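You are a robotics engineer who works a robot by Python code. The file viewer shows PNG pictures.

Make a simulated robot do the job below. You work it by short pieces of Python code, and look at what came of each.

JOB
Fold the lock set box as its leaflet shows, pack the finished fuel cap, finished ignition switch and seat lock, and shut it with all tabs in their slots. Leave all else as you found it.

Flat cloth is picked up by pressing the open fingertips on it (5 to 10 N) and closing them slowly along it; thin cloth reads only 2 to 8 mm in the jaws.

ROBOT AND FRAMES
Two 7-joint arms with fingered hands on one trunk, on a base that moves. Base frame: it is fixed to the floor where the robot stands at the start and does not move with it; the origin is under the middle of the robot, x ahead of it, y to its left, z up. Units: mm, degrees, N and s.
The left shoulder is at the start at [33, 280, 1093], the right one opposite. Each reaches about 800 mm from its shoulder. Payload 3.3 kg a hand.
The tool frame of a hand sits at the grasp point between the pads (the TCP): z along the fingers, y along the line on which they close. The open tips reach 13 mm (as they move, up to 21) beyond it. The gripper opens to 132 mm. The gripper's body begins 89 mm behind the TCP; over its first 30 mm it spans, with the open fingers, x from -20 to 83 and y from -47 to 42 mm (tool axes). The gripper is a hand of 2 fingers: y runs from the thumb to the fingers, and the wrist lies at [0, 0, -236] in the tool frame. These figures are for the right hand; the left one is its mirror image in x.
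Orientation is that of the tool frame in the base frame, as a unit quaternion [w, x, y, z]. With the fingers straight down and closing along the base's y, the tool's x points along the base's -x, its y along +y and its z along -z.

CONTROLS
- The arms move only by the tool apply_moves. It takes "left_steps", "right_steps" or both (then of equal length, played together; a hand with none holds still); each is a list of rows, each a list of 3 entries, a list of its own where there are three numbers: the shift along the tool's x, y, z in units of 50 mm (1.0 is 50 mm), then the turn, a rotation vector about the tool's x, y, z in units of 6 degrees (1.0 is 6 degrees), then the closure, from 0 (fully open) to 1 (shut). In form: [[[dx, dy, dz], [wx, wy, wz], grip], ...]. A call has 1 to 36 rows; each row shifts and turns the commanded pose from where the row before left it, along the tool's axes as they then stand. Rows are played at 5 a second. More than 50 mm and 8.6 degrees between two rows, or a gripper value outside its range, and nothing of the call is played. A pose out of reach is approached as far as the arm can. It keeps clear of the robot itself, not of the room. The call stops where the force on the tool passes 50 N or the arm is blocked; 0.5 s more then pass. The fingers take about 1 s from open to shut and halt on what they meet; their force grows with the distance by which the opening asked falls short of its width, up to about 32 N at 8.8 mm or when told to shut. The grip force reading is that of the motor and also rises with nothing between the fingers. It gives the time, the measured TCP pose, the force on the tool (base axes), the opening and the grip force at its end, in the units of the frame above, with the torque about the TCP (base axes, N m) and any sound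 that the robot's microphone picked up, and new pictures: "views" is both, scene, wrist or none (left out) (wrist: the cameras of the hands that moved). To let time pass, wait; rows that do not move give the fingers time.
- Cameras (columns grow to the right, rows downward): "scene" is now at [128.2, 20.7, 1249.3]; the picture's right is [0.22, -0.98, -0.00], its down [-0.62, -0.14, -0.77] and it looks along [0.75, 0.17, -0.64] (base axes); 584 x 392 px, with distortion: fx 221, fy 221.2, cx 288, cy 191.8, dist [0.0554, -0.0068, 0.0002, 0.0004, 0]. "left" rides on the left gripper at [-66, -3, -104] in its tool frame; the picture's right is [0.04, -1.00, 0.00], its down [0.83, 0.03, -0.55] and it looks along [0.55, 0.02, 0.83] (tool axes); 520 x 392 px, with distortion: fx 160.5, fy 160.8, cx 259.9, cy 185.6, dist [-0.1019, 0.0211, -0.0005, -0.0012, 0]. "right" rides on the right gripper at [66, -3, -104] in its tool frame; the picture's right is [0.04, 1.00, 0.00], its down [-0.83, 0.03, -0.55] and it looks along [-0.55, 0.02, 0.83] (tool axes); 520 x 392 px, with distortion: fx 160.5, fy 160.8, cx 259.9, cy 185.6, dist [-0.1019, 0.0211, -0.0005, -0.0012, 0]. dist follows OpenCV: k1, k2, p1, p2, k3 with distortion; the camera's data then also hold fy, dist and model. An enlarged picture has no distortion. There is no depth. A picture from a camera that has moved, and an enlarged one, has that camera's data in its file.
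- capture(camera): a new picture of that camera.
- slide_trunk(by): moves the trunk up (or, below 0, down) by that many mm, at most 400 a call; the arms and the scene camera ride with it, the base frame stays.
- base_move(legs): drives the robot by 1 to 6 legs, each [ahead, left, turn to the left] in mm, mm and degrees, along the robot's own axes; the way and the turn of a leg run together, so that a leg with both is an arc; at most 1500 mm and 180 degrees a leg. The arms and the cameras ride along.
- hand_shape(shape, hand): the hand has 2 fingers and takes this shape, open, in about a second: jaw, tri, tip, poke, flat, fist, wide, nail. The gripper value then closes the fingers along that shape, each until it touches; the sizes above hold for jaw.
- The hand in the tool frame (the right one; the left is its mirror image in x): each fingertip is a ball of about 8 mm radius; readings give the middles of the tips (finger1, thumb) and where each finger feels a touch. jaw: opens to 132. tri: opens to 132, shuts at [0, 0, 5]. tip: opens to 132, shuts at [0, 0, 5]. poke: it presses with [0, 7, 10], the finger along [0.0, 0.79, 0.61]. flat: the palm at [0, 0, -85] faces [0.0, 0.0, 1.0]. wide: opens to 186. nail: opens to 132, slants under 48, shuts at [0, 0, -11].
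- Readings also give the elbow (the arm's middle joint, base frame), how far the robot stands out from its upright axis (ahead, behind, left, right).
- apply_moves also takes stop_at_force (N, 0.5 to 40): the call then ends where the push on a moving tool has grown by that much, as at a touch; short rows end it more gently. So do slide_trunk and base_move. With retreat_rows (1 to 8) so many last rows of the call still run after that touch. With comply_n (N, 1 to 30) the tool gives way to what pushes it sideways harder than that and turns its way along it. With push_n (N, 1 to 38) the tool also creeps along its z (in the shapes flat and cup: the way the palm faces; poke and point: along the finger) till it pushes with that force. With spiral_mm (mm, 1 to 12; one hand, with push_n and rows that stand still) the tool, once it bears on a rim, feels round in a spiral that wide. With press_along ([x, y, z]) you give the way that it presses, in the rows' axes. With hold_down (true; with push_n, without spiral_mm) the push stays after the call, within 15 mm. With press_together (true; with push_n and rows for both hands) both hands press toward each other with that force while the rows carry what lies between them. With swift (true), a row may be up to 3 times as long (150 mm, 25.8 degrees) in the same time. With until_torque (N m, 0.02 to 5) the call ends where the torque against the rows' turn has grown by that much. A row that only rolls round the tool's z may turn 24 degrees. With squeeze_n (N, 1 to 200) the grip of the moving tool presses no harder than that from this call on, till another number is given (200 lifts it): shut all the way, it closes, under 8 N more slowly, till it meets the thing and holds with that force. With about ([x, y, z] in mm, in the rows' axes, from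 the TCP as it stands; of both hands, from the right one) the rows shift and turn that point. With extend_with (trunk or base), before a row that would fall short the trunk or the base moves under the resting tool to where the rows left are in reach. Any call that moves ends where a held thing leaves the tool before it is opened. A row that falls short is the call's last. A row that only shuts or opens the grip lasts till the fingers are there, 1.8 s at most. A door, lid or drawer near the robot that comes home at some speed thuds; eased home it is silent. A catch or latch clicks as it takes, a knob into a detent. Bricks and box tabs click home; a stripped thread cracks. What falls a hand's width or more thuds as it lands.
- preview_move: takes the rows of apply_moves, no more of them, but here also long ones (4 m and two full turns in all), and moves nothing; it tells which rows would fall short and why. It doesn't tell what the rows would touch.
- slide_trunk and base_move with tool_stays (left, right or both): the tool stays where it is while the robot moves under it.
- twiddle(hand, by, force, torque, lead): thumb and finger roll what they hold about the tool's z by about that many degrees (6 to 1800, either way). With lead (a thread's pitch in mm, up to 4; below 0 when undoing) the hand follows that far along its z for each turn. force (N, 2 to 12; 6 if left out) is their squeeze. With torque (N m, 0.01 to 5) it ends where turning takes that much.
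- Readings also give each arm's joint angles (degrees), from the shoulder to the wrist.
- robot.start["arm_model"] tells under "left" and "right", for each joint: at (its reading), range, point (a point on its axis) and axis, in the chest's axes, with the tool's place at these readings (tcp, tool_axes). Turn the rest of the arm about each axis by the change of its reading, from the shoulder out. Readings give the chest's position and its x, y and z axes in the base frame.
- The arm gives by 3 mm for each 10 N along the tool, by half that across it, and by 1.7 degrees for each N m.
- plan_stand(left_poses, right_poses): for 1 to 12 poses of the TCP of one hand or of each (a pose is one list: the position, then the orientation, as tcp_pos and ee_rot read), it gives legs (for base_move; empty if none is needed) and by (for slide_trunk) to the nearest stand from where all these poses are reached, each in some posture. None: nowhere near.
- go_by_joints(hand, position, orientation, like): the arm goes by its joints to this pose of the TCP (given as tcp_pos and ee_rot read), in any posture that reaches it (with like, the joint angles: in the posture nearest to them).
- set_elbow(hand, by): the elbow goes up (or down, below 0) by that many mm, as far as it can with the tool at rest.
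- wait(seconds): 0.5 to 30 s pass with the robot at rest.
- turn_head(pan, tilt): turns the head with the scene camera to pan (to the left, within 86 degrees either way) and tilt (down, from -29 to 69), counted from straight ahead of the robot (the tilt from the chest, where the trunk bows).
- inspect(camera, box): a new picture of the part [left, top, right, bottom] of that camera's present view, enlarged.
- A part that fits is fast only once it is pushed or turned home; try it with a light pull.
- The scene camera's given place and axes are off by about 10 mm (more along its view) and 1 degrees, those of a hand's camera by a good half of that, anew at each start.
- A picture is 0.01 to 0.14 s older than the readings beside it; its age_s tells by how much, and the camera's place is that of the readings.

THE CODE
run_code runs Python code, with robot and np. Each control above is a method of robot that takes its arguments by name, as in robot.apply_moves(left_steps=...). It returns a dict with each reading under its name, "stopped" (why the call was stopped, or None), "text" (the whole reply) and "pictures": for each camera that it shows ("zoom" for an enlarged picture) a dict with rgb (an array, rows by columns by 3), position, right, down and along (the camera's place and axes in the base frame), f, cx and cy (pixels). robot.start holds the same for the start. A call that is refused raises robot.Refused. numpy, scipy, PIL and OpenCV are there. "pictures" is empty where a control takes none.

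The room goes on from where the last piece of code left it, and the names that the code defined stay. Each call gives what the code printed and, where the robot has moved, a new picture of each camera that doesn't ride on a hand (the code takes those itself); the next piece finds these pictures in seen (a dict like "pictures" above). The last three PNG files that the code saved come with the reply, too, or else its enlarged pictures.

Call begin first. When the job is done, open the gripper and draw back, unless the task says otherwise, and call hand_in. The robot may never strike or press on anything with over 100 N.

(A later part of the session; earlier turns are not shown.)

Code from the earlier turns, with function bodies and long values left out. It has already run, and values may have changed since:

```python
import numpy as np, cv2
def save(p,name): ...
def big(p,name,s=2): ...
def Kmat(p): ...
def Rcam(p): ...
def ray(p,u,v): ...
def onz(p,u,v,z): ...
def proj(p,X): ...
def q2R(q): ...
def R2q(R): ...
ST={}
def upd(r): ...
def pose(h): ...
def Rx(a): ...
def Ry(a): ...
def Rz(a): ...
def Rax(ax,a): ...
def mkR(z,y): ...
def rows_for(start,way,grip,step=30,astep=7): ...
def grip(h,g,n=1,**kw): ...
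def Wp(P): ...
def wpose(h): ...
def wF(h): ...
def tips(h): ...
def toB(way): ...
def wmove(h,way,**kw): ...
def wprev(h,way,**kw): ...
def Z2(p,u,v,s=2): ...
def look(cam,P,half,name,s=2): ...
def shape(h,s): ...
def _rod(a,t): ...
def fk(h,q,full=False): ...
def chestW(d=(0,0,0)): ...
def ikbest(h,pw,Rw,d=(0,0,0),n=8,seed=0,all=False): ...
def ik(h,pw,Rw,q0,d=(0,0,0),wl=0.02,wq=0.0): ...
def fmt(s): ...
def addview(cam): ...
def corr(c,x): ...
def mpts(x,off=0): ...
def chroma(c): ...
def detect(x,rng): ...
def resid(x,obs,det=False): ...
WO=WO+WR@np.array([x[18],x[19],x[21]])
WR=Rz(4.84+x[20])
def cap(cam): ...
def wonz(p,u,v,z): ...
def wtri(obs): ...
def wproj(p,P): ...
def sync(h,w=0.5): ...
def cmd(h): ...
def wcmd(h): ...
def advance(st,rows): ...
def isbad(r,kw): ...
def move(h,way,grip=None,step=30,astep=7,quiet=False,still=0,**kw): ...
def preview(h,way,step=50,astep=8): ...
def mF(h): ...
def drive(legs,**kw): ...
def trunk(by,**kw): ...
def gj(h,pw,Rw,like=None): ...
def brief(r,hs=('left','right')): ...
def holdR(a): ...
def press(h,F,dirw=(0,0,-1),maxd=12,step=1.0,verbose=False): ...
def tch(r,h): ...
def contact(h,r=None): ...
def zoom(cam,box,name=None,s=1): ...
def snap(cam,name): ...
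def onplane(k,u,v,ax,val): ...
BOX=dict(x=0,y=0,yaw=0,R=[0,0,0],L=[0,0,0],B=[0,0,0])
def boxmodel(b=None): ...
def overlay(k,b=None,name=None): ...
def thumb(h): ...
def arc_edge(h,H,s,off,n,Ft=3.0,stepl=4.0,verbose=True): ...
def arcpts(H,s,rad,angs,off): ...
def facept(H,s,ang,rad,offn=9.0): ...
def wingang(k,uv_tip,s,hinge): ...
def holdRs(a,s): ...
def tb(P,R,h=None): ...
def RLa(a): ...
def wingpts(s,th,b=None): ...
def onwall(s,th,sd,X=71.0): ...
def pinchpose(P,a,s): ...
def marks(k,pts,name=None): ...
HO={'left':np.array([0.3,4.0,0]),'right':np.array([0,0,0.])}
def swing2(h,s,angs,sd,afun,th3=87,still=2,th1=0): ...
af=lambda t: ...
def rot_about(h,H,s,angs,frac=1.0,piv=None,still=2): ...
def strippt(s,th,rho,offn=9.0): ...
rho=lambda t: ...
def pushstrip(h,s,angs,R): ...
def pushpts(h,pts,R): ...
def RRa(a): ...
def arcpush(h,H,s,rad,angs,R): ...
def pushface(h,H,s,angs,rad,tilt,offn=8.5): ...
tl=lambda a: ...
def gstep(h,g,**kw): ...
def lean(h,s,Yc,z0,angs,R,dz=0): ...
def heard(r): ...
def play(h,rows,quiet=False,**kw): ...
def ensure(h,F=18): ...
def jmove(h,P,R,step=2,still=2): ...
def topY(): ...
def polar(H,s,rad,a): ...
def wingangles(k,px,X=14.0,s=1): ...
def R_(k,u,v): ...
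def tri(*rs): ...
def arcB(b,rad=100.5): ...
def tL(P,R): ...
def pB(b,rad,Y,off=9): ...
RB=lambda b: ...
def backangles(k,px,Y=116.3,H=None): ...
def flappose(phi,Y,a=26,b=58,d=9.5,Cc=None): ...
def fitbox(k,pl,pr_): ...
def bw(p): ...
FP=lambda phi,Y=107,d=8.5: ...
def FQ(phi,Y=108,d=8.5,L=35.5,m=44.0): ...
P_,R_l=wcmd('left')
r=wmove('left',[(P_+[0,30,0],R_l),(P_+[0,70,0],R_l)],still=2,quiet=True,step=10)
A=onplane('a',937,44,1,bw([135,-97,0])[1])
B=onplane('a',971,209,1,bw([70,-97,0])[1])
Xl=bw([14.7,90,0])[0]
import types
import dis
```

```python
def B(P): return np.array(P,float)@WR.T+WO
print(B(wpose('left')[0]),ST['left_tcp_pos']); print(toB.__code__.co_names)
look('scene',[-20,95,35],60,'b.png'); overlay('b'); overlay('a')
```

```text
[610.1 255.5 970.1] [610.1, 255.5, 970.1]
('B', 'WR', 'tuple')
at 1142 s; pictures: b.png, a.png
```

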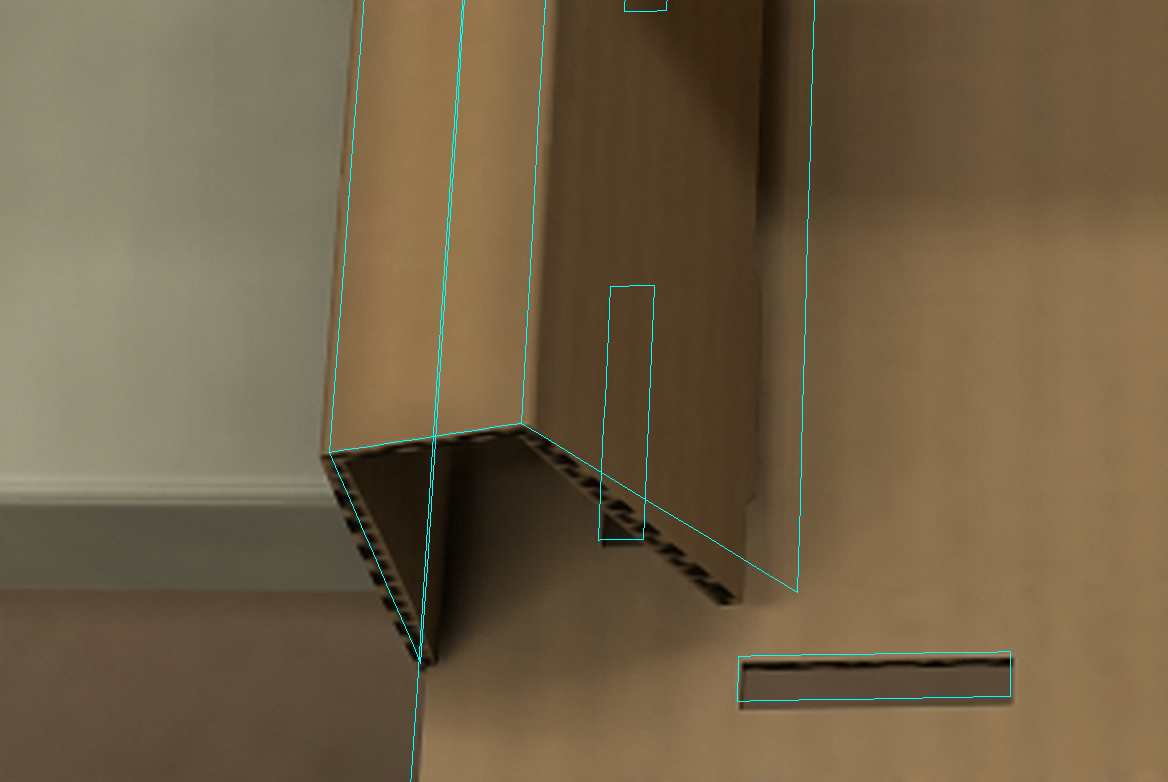

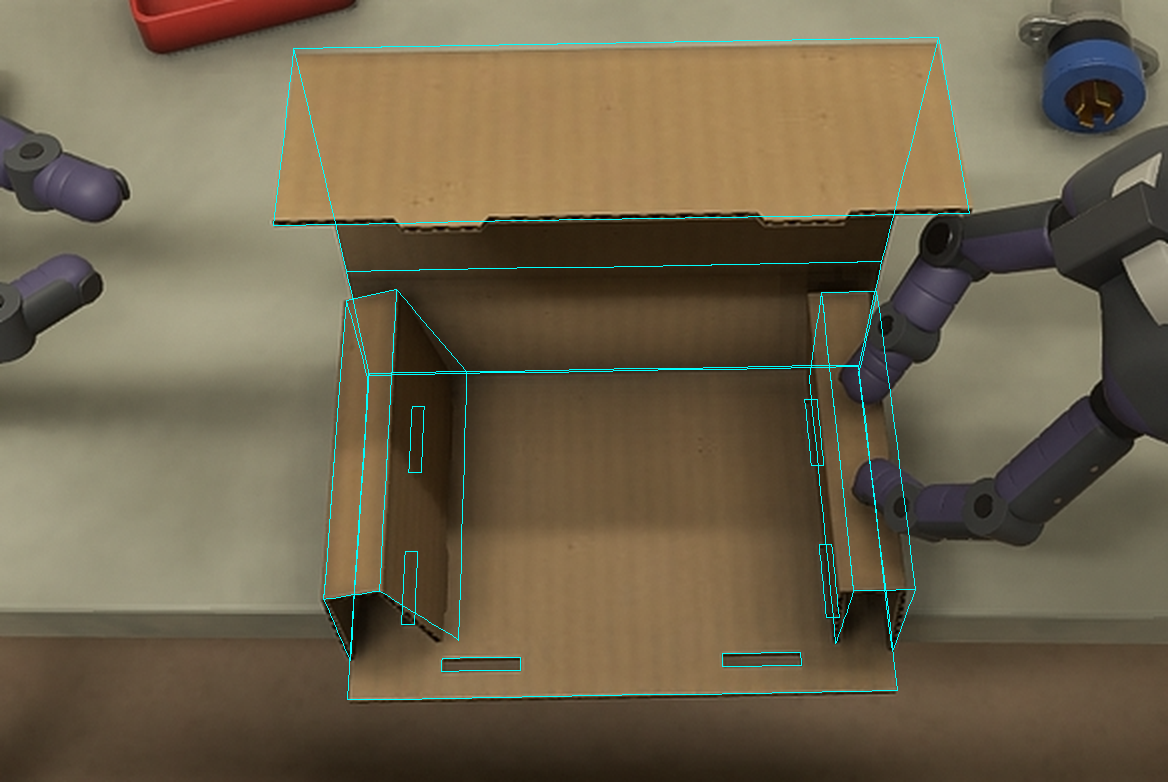

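```python
BOX['L']=[90,72,95]; BOX['R']=[95,85,95]
Rh=Rz(BOX['yaw'])@holdRs(35,-1)
r=grip('left',0.8,n=2,quiet=True)
e=bw([63,97-19.0-1.0,71.5]); print(e)
# earlier: edge (actual) 87.0/63.5 was first touched with TCP (86.5,75.5)
pe=np.array([e[0],e[1]-0.5,e[2]+12])
x=wprev('left',[([20,175,150],holdRs(60,-1)),(pe+[0,25,22],Rh),(pe+[0,0,6],Rh)])
r=wmove('left',[([20,175,150],holdRs(60,-1)),(pe+[0,25,22],Rh),(pe+[0,0,6],Rh)],still=2,quiet=True); print(tips('left'),mF('left'),mF('right'),r['stopped'],heard(r))
look('scene',[0,90,50],80,'a.png'); overlay('a')
look('left',[12,100,50],80,'b.png')
```

```text
[11.8 95.5 71.5]
every row is in reach
left fingertips at the last pose, as now bent (base frame): [[573.0, 161.0, 886.0], [615.0, 165.0, 886.0]]
[array([-9.5, 91.8, 84.8]), array([33.6, 93.1, 85.6])] [ 0.  -0.6 -0.6] [-0.2 -0.2 17.7] None []
at 1146 s; pictures: scene, a.png, b.png
```

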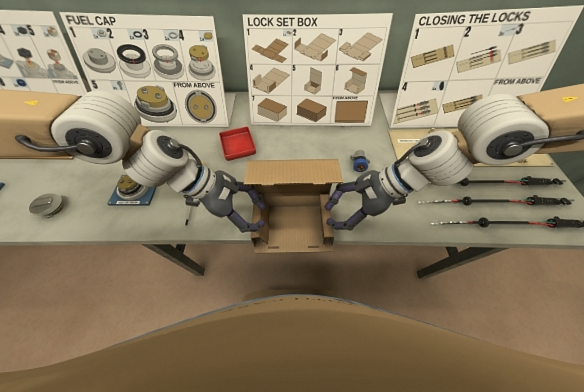

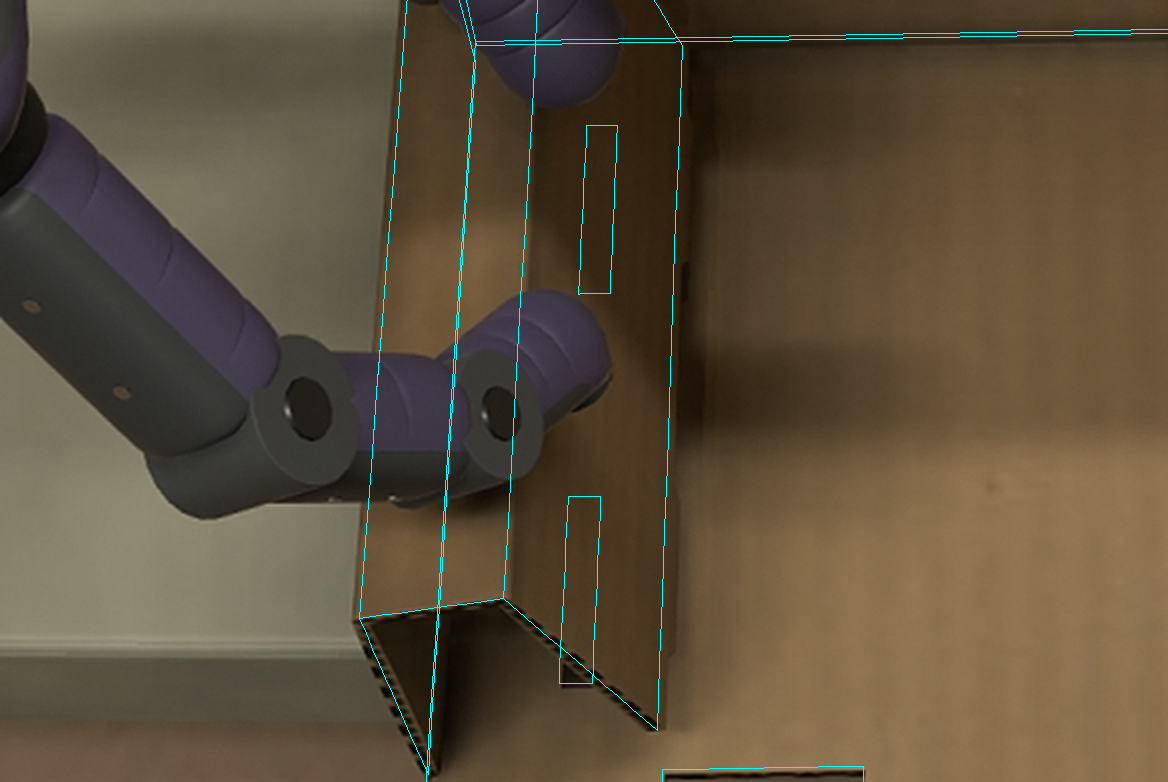

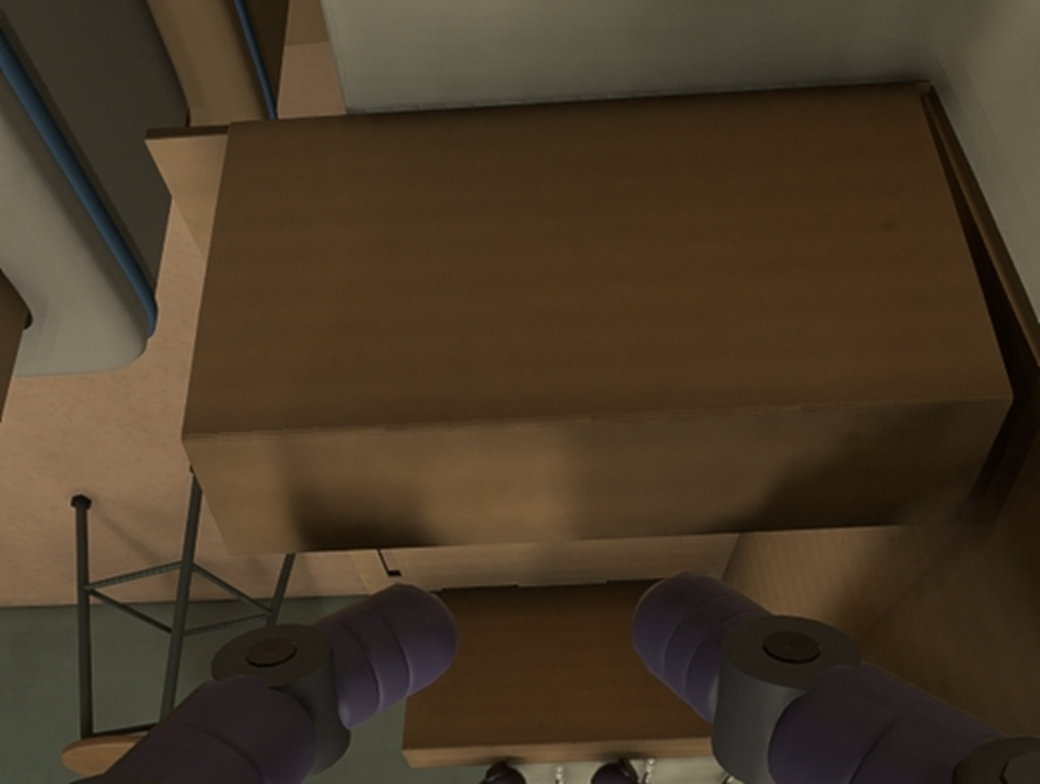

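```python
def lstep(P,Rr=None,h='left'):
    o='left' if h=='right' else 'right'
    r=wmove(h,[(P,Rh if Rr is None else Rr)],still=2,step=2.5,quiet=True)
    print(np.round(P,1),wpose(h)[0],'F',mF(h),'hold',mF(o),tch(r,h),heard(r),r['stopped'] or ''); return r
for z in (85,82.5,80.5,78.5):
    r=lstep([pe[0],pe[1]+0.5,z])
look('scene',[-10,90,30],70,'a.png'); overlay('a')
look('right',[12,95,20],70,'c.png')
```

```text
[11.8 95.5 85. ] [ 9.9 96.1 85.2] F [0.1 0.1 0.1] hold [ 0.3 -0.6 18.3]  [] 
[11.8 95.5 82.5] [11.1 96.6 83.9] F [-0.  -0.2  0.1] hold [-0.2 -0.2 17.3]  [] 
[11.8 95.5 80.5] [10.4 96.3 82.3] F [0.1 0.1 0.1] hold [ 0.3  0.3 16.6]  [] 
[11.8 95.5 78.5] [ 9.8 95.9 79.2] F [-0.  -1.   1.3] hold [-0.1  0.5 17.5] left_touch: [[-6.9, 21.4, 7.3], [-7.3, -22.5, 5.3]] []
at 1149 s; pictures: scene, a.png, c.png
```

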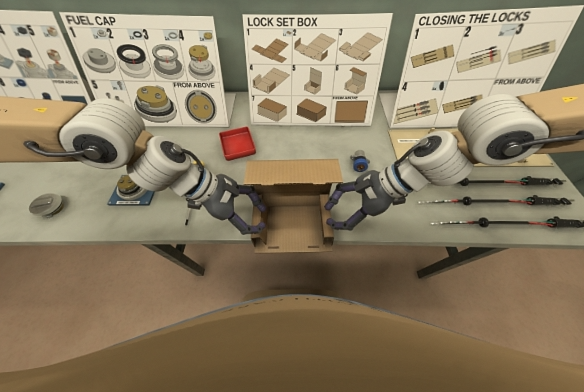

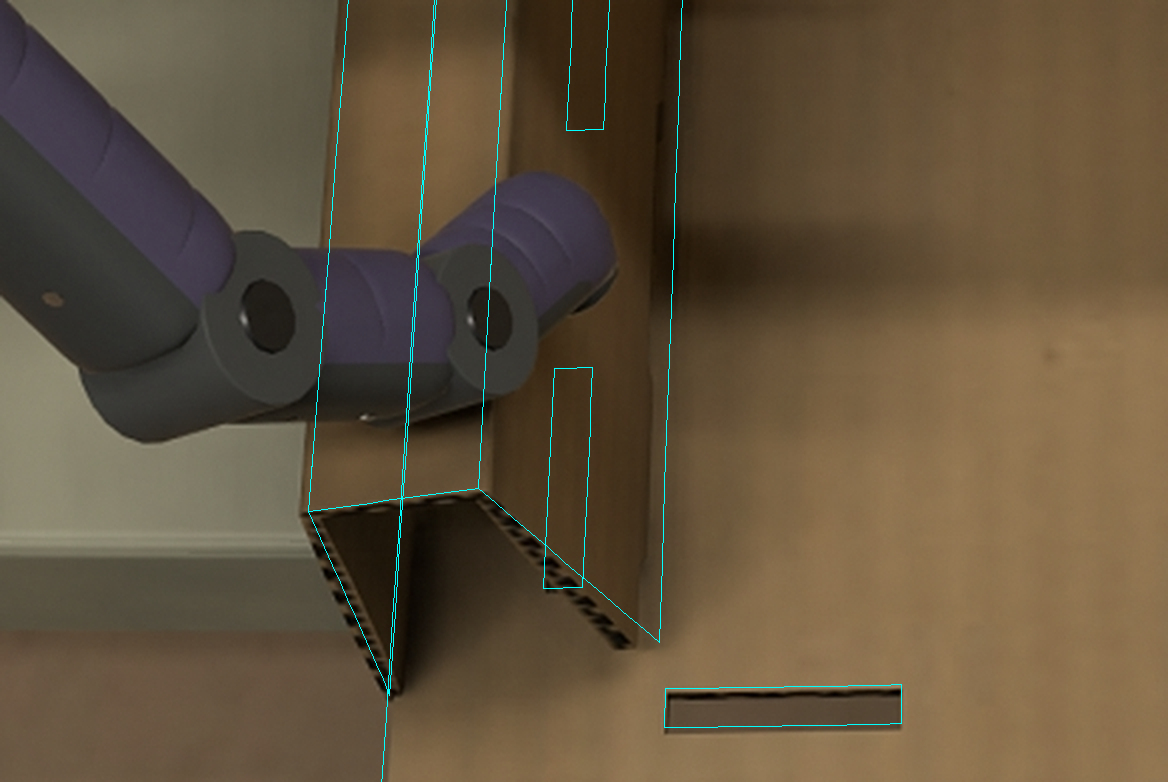

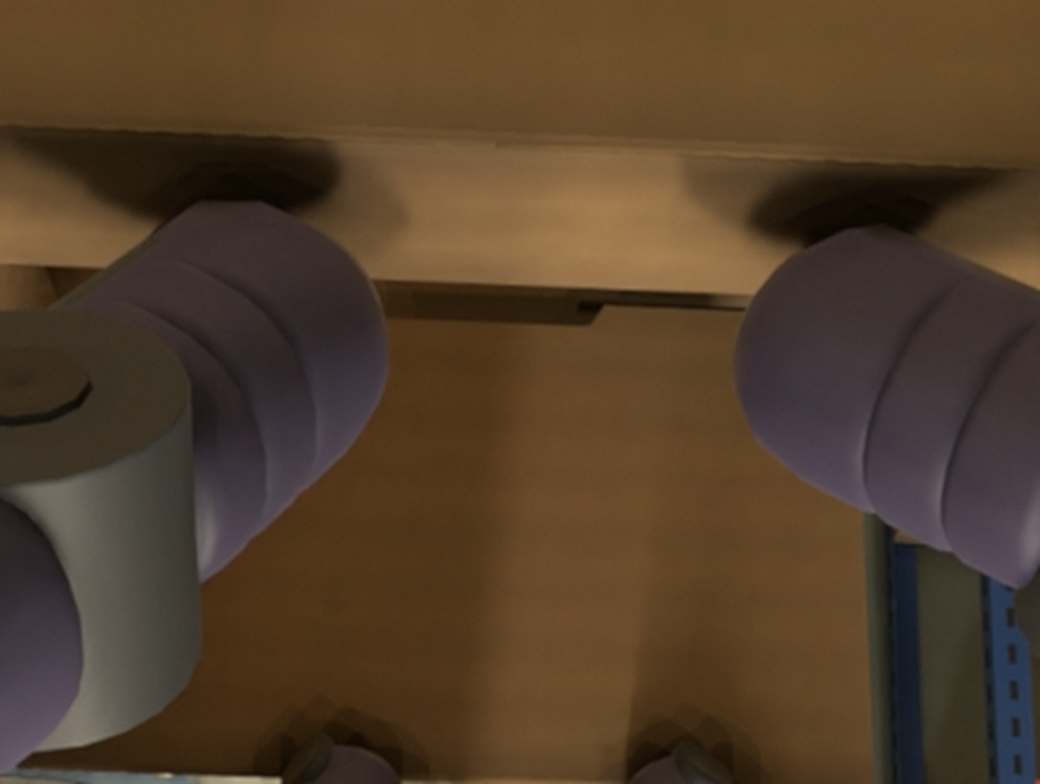

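```python
for z,dy in ((76.5,0),(75,-0.5),(73.5,-0.8),(72,-1)):
    r=lstep([pe[0],pe[1]+dy,z])
    if heard(r): break
BOX['L']=[90,88,92]
look('scene',[-10,90,30],70,'a.png'); overlay('a')
look('right',[12,95,20],70,'c.png')
```

```text
[11.8 95.  76.5] [10.8 95.7 78.3] F [ 0.5 -0.5  1.2] hold [-0.3  0.1 17.8] left_touch: [[-6.9, 20.3, 6.2], [-8.6, -21.3, 5.8]] [] 
[11.8 94.5 75. ] [10.5 94.5 76.6] F [-0.3 -0.9  1.6] hold [-0.7  0.6 17.8] left_touch: [[-7.1, 20.8, 4.4], [-6.8, -22.2, 5.2]] [] 
[11.8 94.2 73.5] [ 9.9 93.1 74.5] F [-0.1 -1.3  1.2] hold [-0.2  0.2 17.7] left_touch: [[-6.7, 22.3, 3.0], [-6.9, -22.4, 2.7]] [] 
[11.8 94.  72. ] [10.4 92.8 72.5] F [ 0.2 -1.5  2.2] hold [ 0.3  0.8 16.6] left_touch: [[-7.1, 24.8, 3.1], [-7.5, -23.3, 3.4]] []
at 1153 s; pictures: scene, a.png, c.png
```

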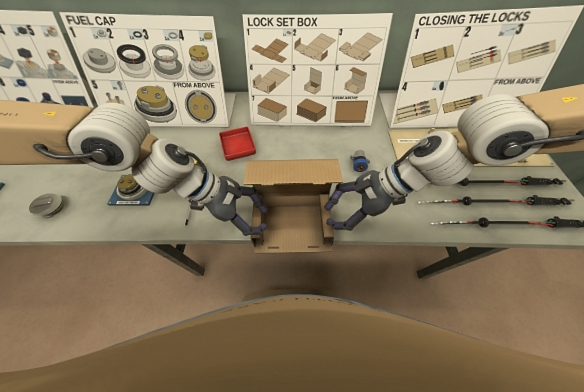

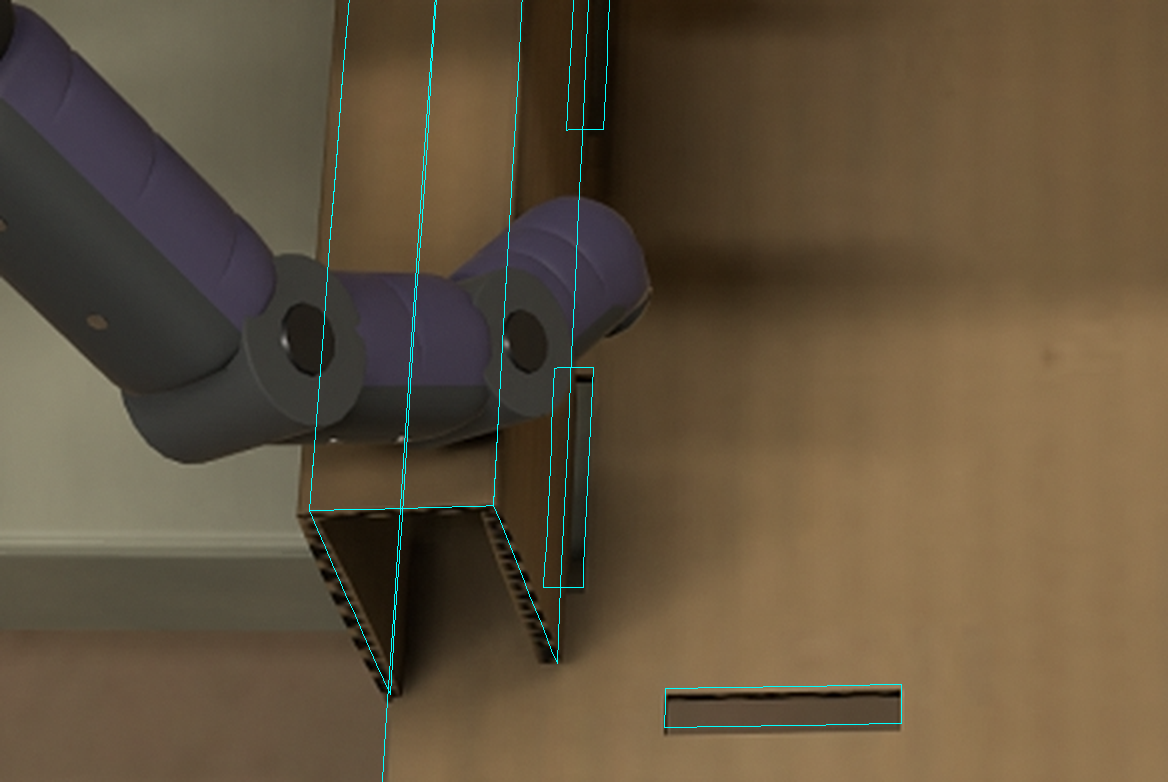

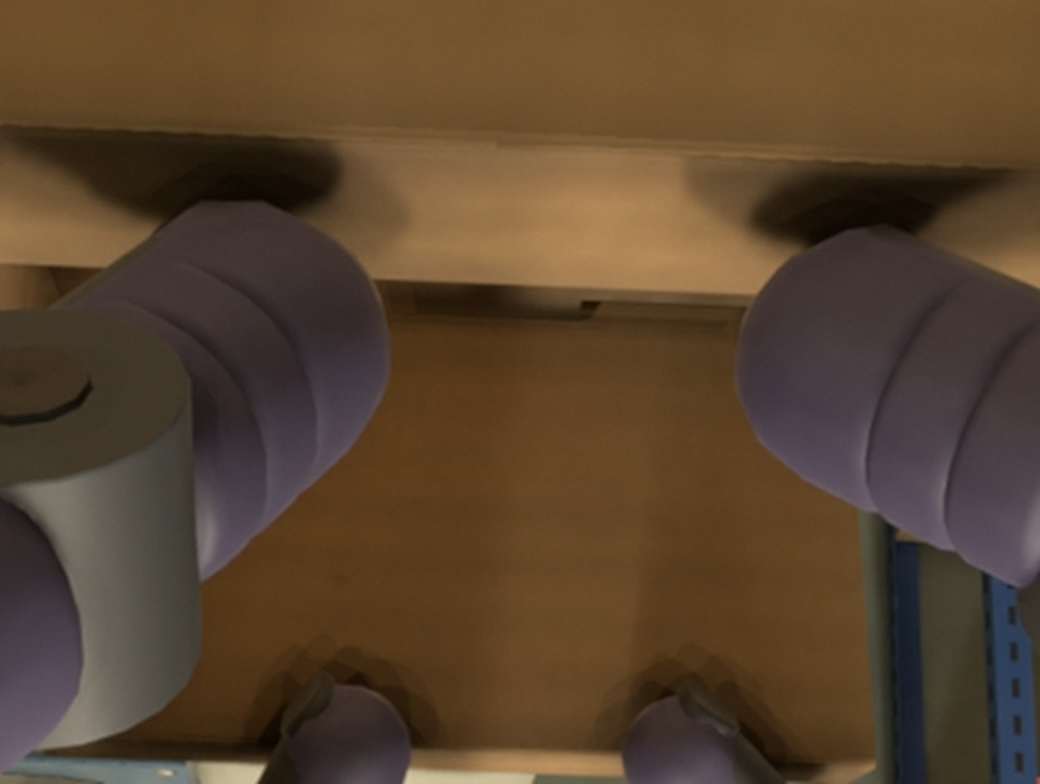

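```python
for z,dy in ((71,-1),(70,-1),(69.2,-1)):
    r=lstep([pe[0],pe[1]+dy,z])
    if heard(r): break
y0=pe[1]-1; z0=69.3
for dy in (2,4,6,8,10):
    th=np.arcsin(max(dy-3,0)/62.7); r=lstep([pe[0],y0+dy,z0-62.7*(1-np.cos(th))])
    if r['stopped']: break
look('scene',[-10,90,30],70,'a.png'); overlay('a')
```

```text
[11.8 94.  71. ] [10.2 94.  72.6] F [-0.2 -1.8  2.4] hold [-0.4  1.3 17.5] left_touch: [[-6.7, 23.4, 2.1], [-6.3, -23.6, 1.4]] [] 
[11.8 94.  70. ] [10.8 95.6 71.8] F [ 0.1 -1.2  2.4] hold [-0.5  1.2 17.9] left_touch: [[-6.4, 24.7, 1.3], [-7.3, -23.2, 0.7]] [] 
  >> ['heard: click, click']
[11.8 94.  69.2] [12.2 93.  70.4] F [-0.1 -1.7  2.4] hold [-0.6  1.3 17.2] left_touch: [[-7.1, 25.8, 1.1], [-6.7, -23.2, 0.6]] ['heard: click, click'] 
  >> ['heard: click, click']
[11.8 96.  69.3] [10.9 95.2 70.3] F [-0.1 -1.5  3. ] hold [-0.2  0.9 17.6] left_touch: [[-7.7, 26.2, -0.2], [-6.8, -23.8, -0.5]] ['heard: click, click'] 
[11.8 98.  69.3] [10.2 97.9 71.2] F [ 0.  -1.8  3. ] hold [ 0.2  1.4 16.4] left_touch: [[-7.5, 25.7, 1.2], [-7.0, -23.8, 0.8]] [] 
[ 11.8 100.   69.2] [ 9.9 99.9 70.7] F [ 0.3 -1.3  2. ] hold [-0.1  0.9 17.4] left_touch: [[-6.5, 18.5, -2.3], [-6.5, -19.0, -3.0]] [] 
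[ 11.8 102.   69.1] [  9.1 102.   69.4] F [-0.1 -1.7  1.6] hold [-0.1  0.9 17.8] left_touch: [[-6.7, 27.1, -4.6], [-6.7, -24.4, -4.9]] [] 
[ 11.8 104.   68.9] [ 10.1 103.1  68.6] F [ 0.1 -1.3  1.4] hold [-1.   0.8 17.4] left_touch: [[-7.0, 28.3, -3.9], [-7.5, -24.2, -4.2]] []
at 1161 s; pictures: scene, a.png
```

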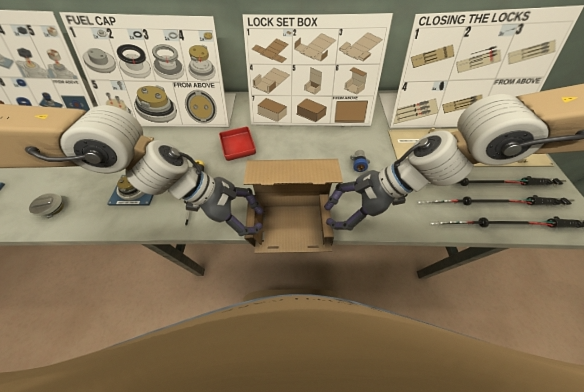

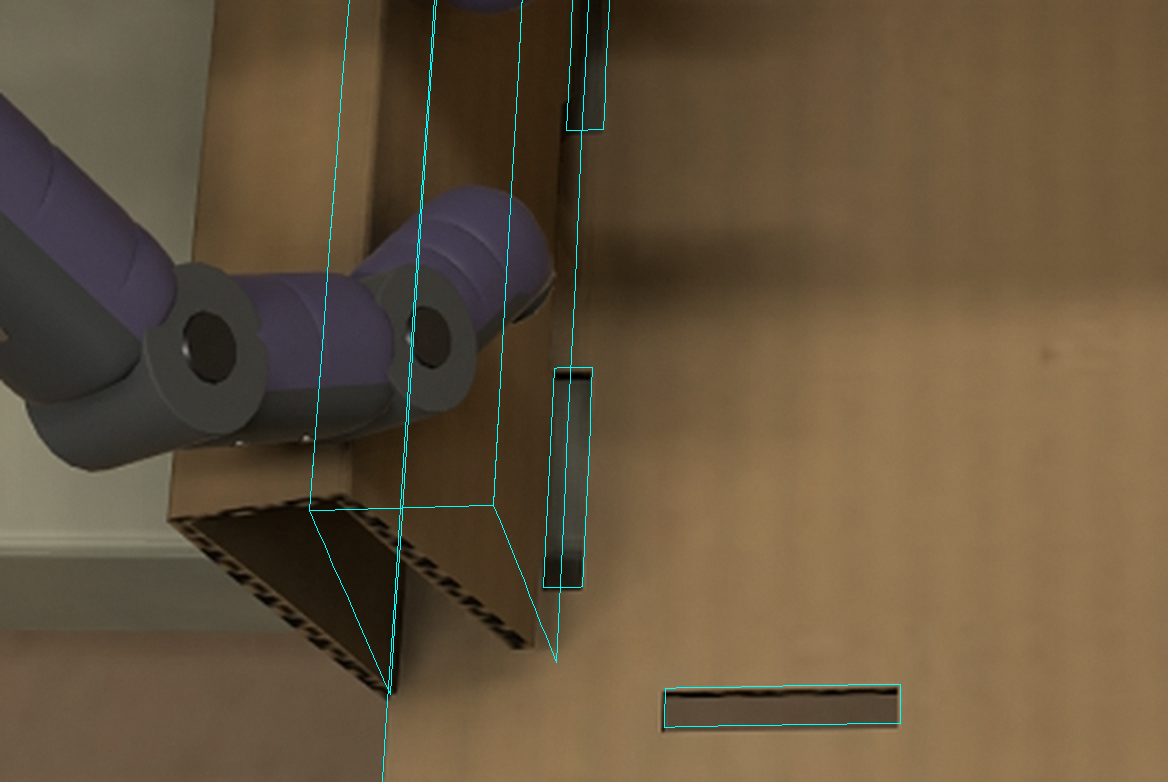

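```python
r=wmove('left',[([pe[0],y0+6,80],Rh),([pe[0],y0+8,100],Rh),([pe[0],160,100],Rh)],still=2,quiet=True,step=6); print(r['stopped'],heard(r))
ensure('right',17)
BOX['L']=[77,72,95]
look('scene',[-10,90,30],70,'b.png'); overlay('b')
Rh2=Rz(BOX['yaw'])@holdRs(50,-1)
# nail end ~ tool z=15 ; push outer face at z~52
yh=bw([63,97,0])[1]
def outer(th,z=52): return np.array([pe[0],yh+1.5+3.2+(z-1.5)/np.tan(np.radians(th)),z])-Rh2@np.array([0,0,15.])
r=wmove('left',[(outer(65),Rh2)],still=2,quiet=True,step=8); print(mF('left'),r['stopped'])
for th in (78,84,88,91,93):
    r=lstep(outer(th),Rh2)
look('scene',[-10,90,30],70,'a.png'); BOX['L']=[90,72,95]; overlay('a')
```

```text
L t 1161.6 W [ 10.3 100.5  77.5] z [0.01, -0.57, -0.82] y [-1.0, -0.02, -0.0] F [0.6 0.5 0. ] w 25.0 gf 0.1 J [84, 39, -105, 120, -41, -6, -16] tips [-10.6  96.7  73.2] [32.4 97.9 73.6]
   > right_touch: [[5.0, 20.0, 14.7], -]
   > stopped in row 3 (left hand): the held thing left the tool; the commanded pose is now the measured one
stopped in row 3 (left hand): the held thing left the tool; the commanded pose is now the measured one []
R t 1168.2 W [ 17.3 -66.   80.7] z [-0.02, 0.61, -0.79] y [-1.0, -0.04, -0.0] F [-2.4 -2.7 17.9] w 19.7 gf 0.1 J [92, 40, -118, 119, -29, -1, -19] tips [ -0.3 -63.5  76.6] [ 36.5 -61.9  77.1]
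   > right_touch: [[5.1, 16.4, 14.2], [4.7, -20.8, 14.3]]
[-0.3 -1.2  0.9] None
[ 11.6 142.4  61.6] [  9.9 144.3  61.1] F [0.2 0.  0. ] hold [ 0.3 -2.9 17.2]  [] 
[ 11.6 137.   61.6] [ 10.9 138.3  61.8] F [-0.5 -0.2 -0.1] hold [-0.1 -1.8 16.4]  [] 
[ 11.6 133.4  61.6] [ 11.3 135.6  59.6] F [-0.1  0.2  0. ] hold [ 0.2 -2.7 17.9]  [] 
[ 11.6 130.8  61.6] [ 11.5 131.3  60.7] F [-0.  -0.1 -0.1] hold [ 0.3 -1.9 16.8]  [] 
[ 11.6 129.   61.6] [ 11.2 130.9  62.1] F [ 0.  -0.1  0.1] hold [-0.1 -2.2 17. ]  []
at 1177 s; pictures: scene, b.png, a.png
```

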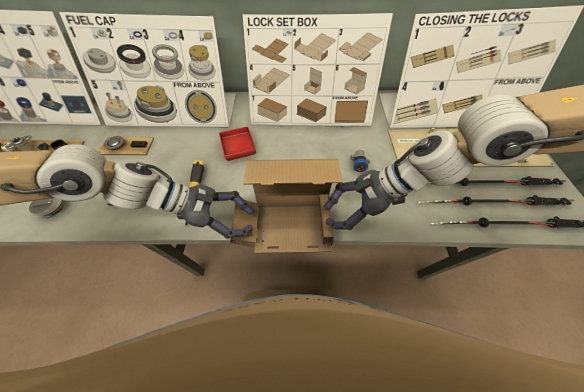

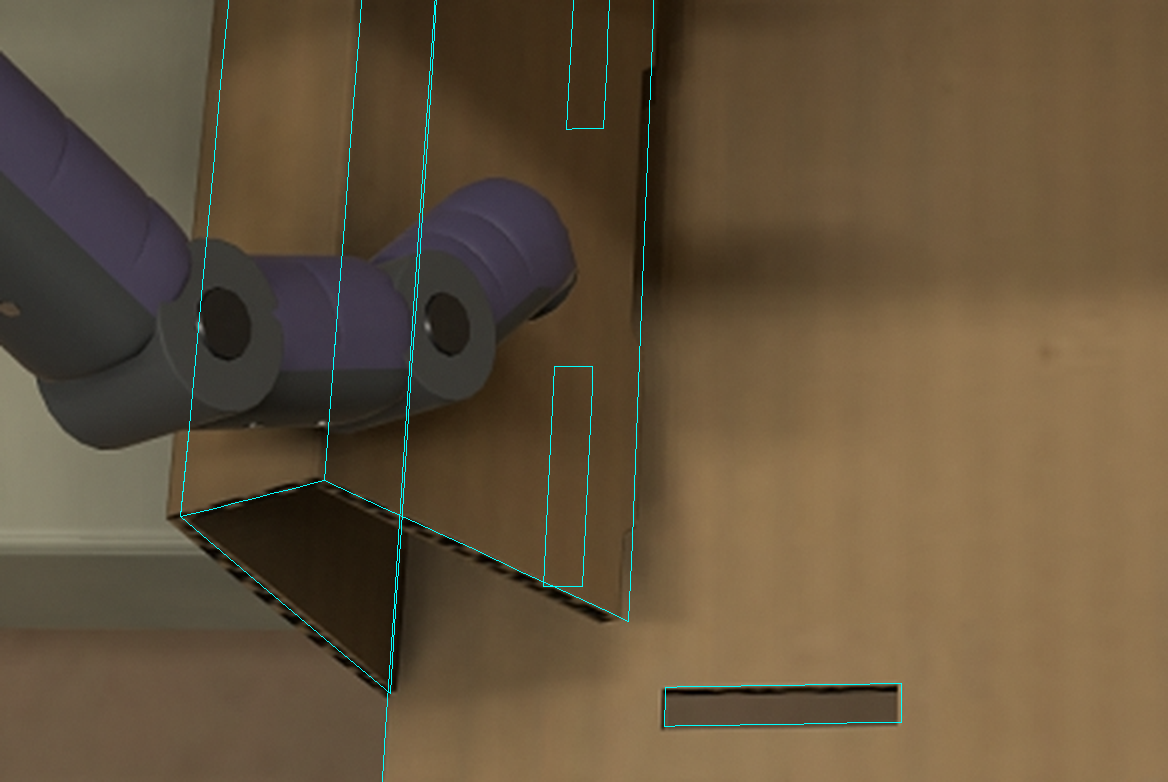

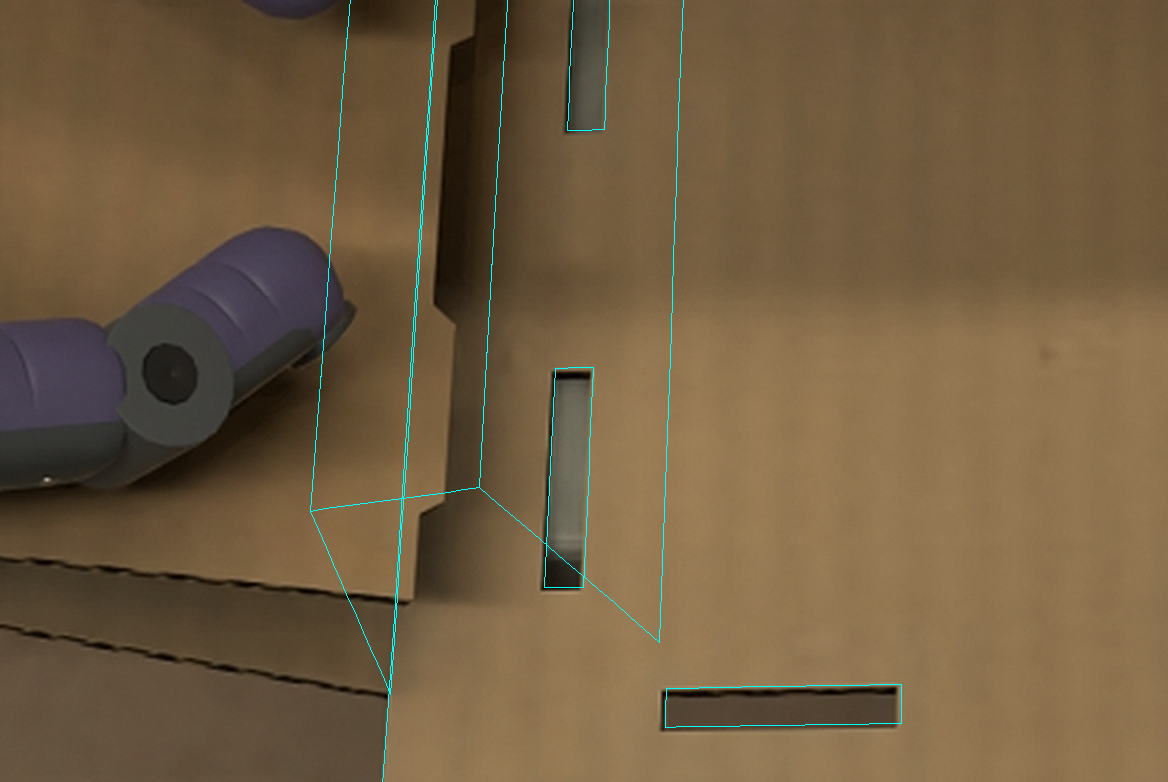

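```python
def go(h,way,holder=None,F=17,**kw):
    kw.setdefault('still',2); kw.setdefault('quiet',True)
    for w in way:
        for k in range(3):
            kk=dict(kw); 
            if w is not way[-1]: kk['still']=0
            r=wmove(h,[w],**kk)
            if heard(r): print('HEARD',heard(r))
            if r.get('stopped') and 'held thing' in r['stopped']:
                if holder: ensure(holder,F)
                continue
            break
        if r.get('stopped'): raise RuntimeError(r['stopped'])
    return r
r=go('left',[([11,135,100],Rh2),([11,200,120],Rh2)],holder='right')
look('scene',[-10,120,30],100,'a.png')
look('left',[10,140,30],90,'b.png')
```

```text
at 1179 s; pictures: scene, a.png, b.png
```

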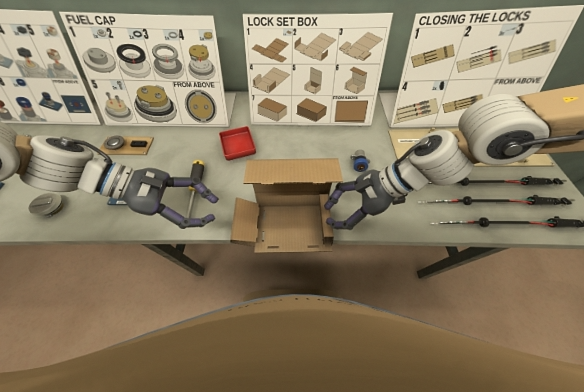

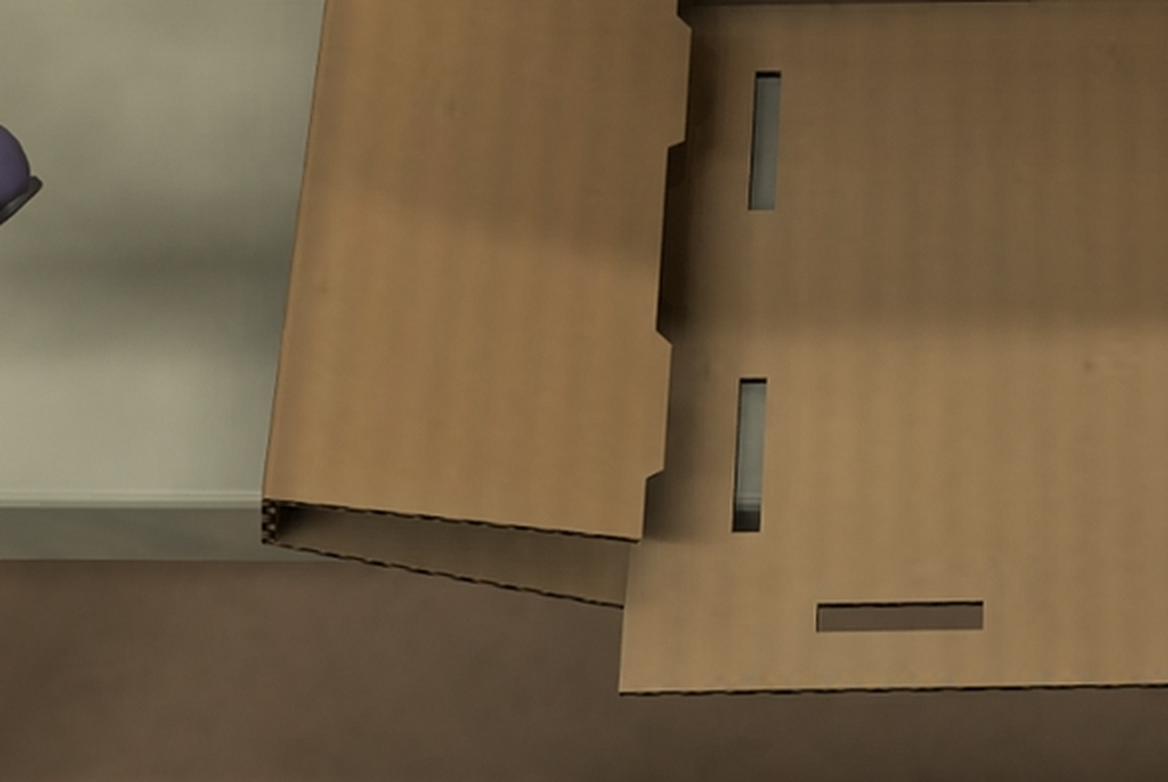

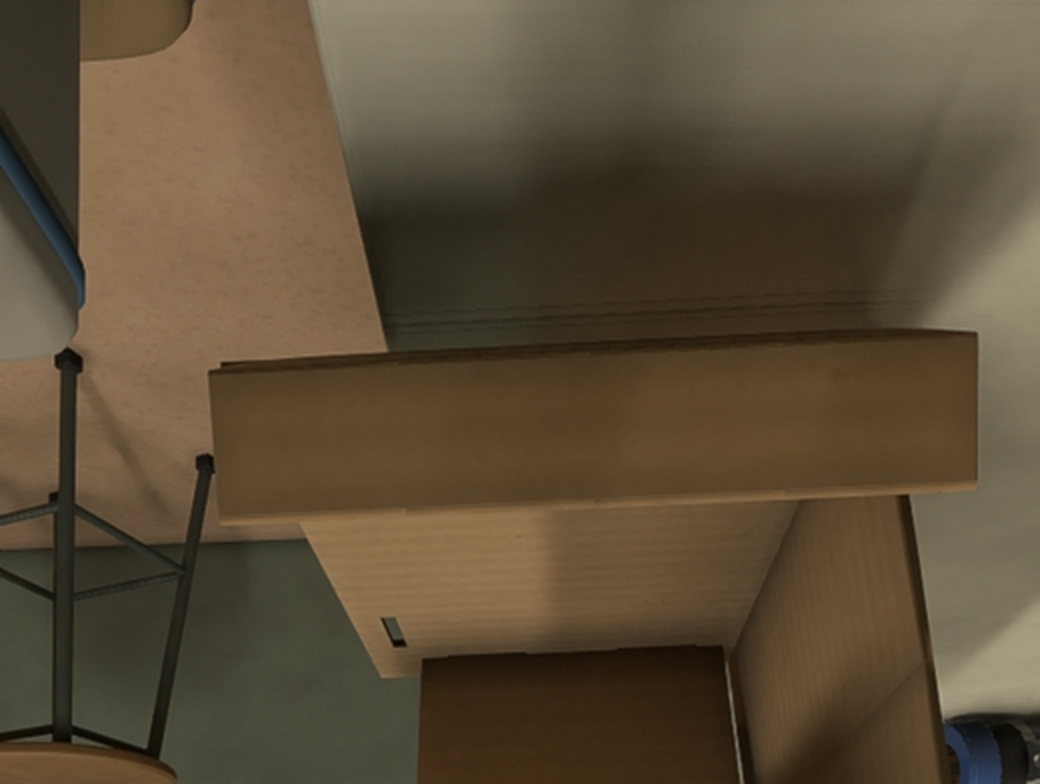

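```python
Xl=bw([14.7,130,0])[0]
print(wingangles('a',[(624,606),(268,541),(270,501)],Xl))
H1=bw([63,97,1.5]); TH=32
def wallpt(u,n,th): 
    t=np.radians(th); return H1+np.array([0,u*np.cos(t)-n*np.sin(t),u*np.sin(t)+n*np.cos(t)])
Rh3=Rz(BOX['yaw'])@holdRs(45,-1)
nailP=lambda P,Rr: np.array(P)+HO['left']-Rr@np.array([0,0,14.5])
r=go('left',[(nailP(wallpt(90,14,TH)+[0,0,25],Rh3),Rh3),(nailP(wallpt(78,14,TH),Rh3),Rh3)],holder='right',step=10)
print(wpose('left')[0])
for u in (72,68,64,61):
    r=lstep(nailP(wallpt(u,14,TH),Rh3),Rh3)
look('scene',[-10,130,30],80,'a.png')
look('left',[10,150,40],70,'b.png')
```

```text
(array([[-37.7, 114.2,   4.5],
       [-37.7, 166.8,  36.2],
       [-37.7, 162.1,  54.8]]), [(np.float64(31.0), np.float64(61.4)), (np.float64(72.9), np.float64(19.2))])
[ 12.3 187.8  65.4]
[ 11.4 182.6  61.8] [ 11.  183.5  61.5] F [-0.1 -0.3  0.1] hold [-0.1 -1.2 16.5]  [] 
[ 11.4 179.2  59.7] [ 11.8 179.8  58.9] F [0.1 1.  0.1] hold [ 0.2 -1.7 16.9] left_touch: [-, [5.0, -23.8, 13.9]] [] 
[ 11.4 175.8  57.5] [ 12.2 178.   58.1] F [-0.1  1.4  1.3] hold [ 0.  -1.7 16.1] left_touch: [[5.0, 20.8, 13.8], [5.0, -24.1, 14.0]] [] 
[ 11.4 173.2  56. ] [ 10.6 175.5  56.4] F [0.1 2.7 2.5] hold [ 0.1 -2.2 17. ] left_touch: [-, [5.4, -23.6, 14.5]] []
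at 1186 s; pictures: scene, a.png, b.png
```

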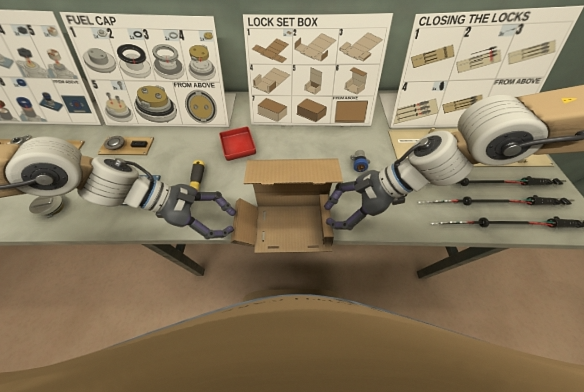

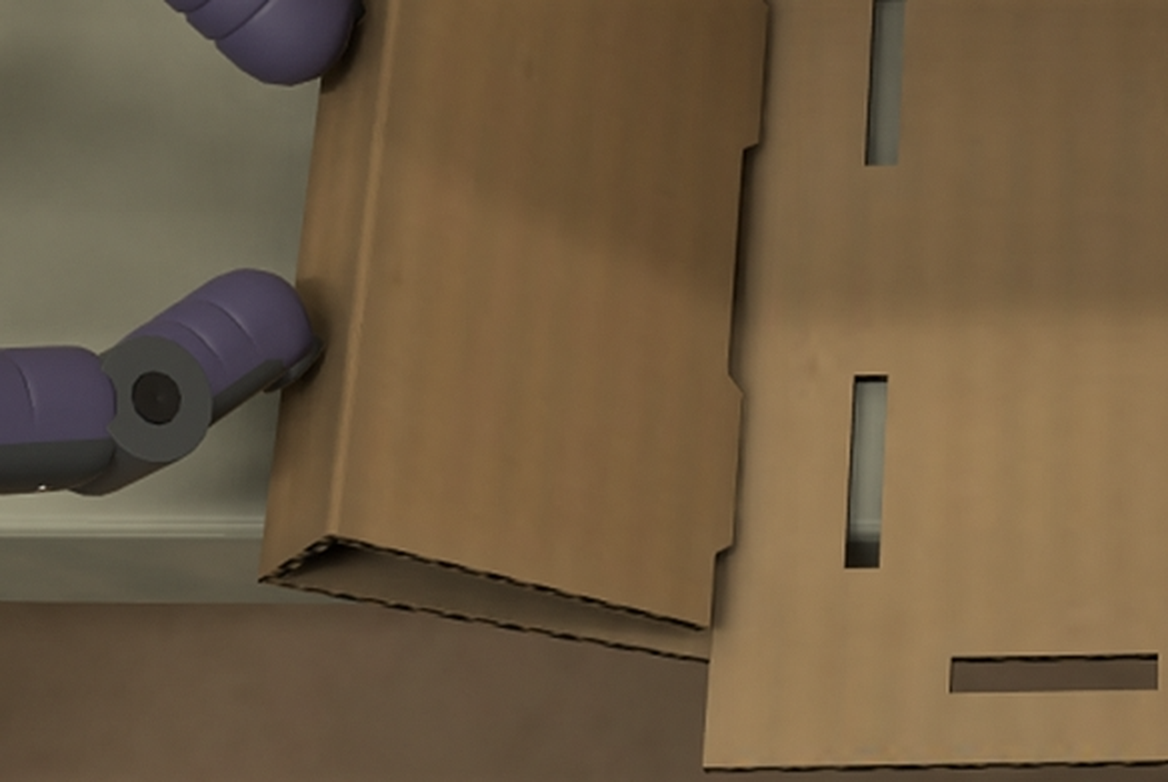

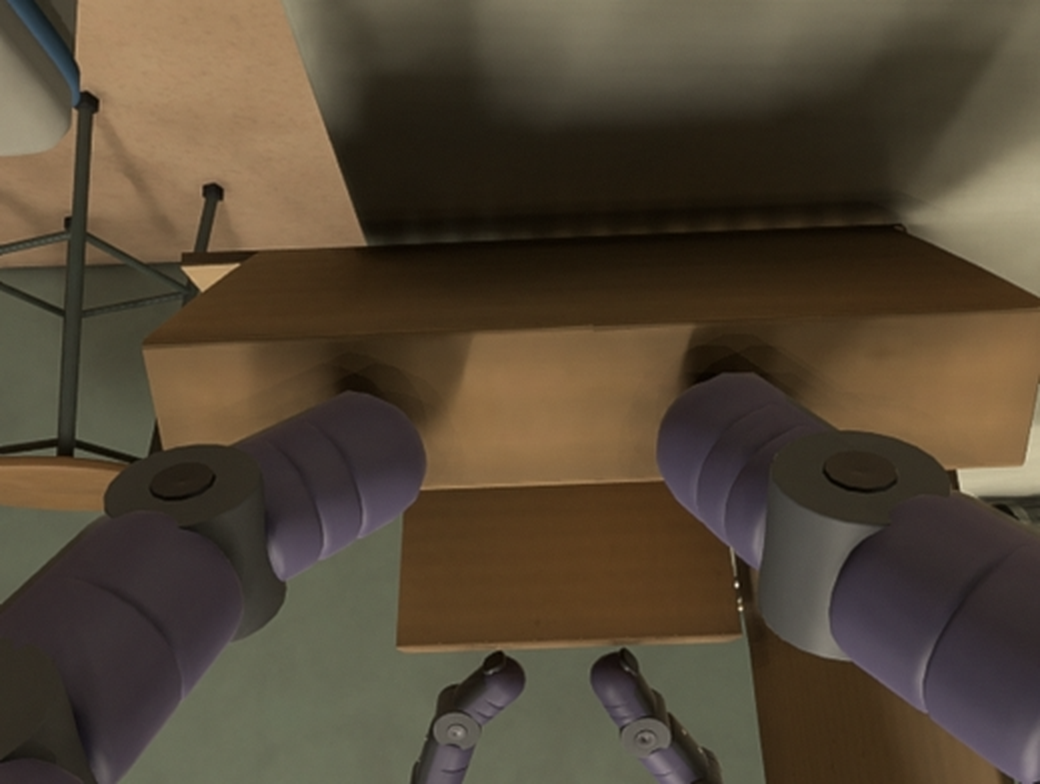

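```python
print(wingangles('a',[(708,660),(266,579),(336,541)],Xl), onplane('a',704,628,0,Xl+3.2))
for u in (59,57.5):
    r=lstep(nailP(wallpt(u,14,TH),Rh3),Rh3)
    if np.linalg.norm(mF('left'))>10: break
look('scene',[-10,130,30],80,'a.png')
```

```text
(array([[-37.7, 114.4,   4.4],
       [-37.7, 166.7,  36. ],
       [-37.7, 154.6,  50.5]]), [(np.float64(31.1), np.float64(61.1)), (np.float64(98.8), np.float64(18.9))]) [-34.5 114.8   8.1]
[ 11.4 171.5  54.9] [ 11.6 175.9  55.4] F [-1.   6.1  5.5] hold [-0.2 -2.6 16.8] left_touch: [[5.0, 19.6, 13.5], [5.2, -23.5, 14.4]] [] 
[ 11.4 170.3  54.1] [ 11.1 175.8  55.6] F [-1.7  9.2  7.9] hold [ 0.7 -3.  16.5] left_touch: [[4.9, 20.4, 13.8], [4.9, -24.1, 14.2]] []
at 1188 s; pictures: scene, a.png
```

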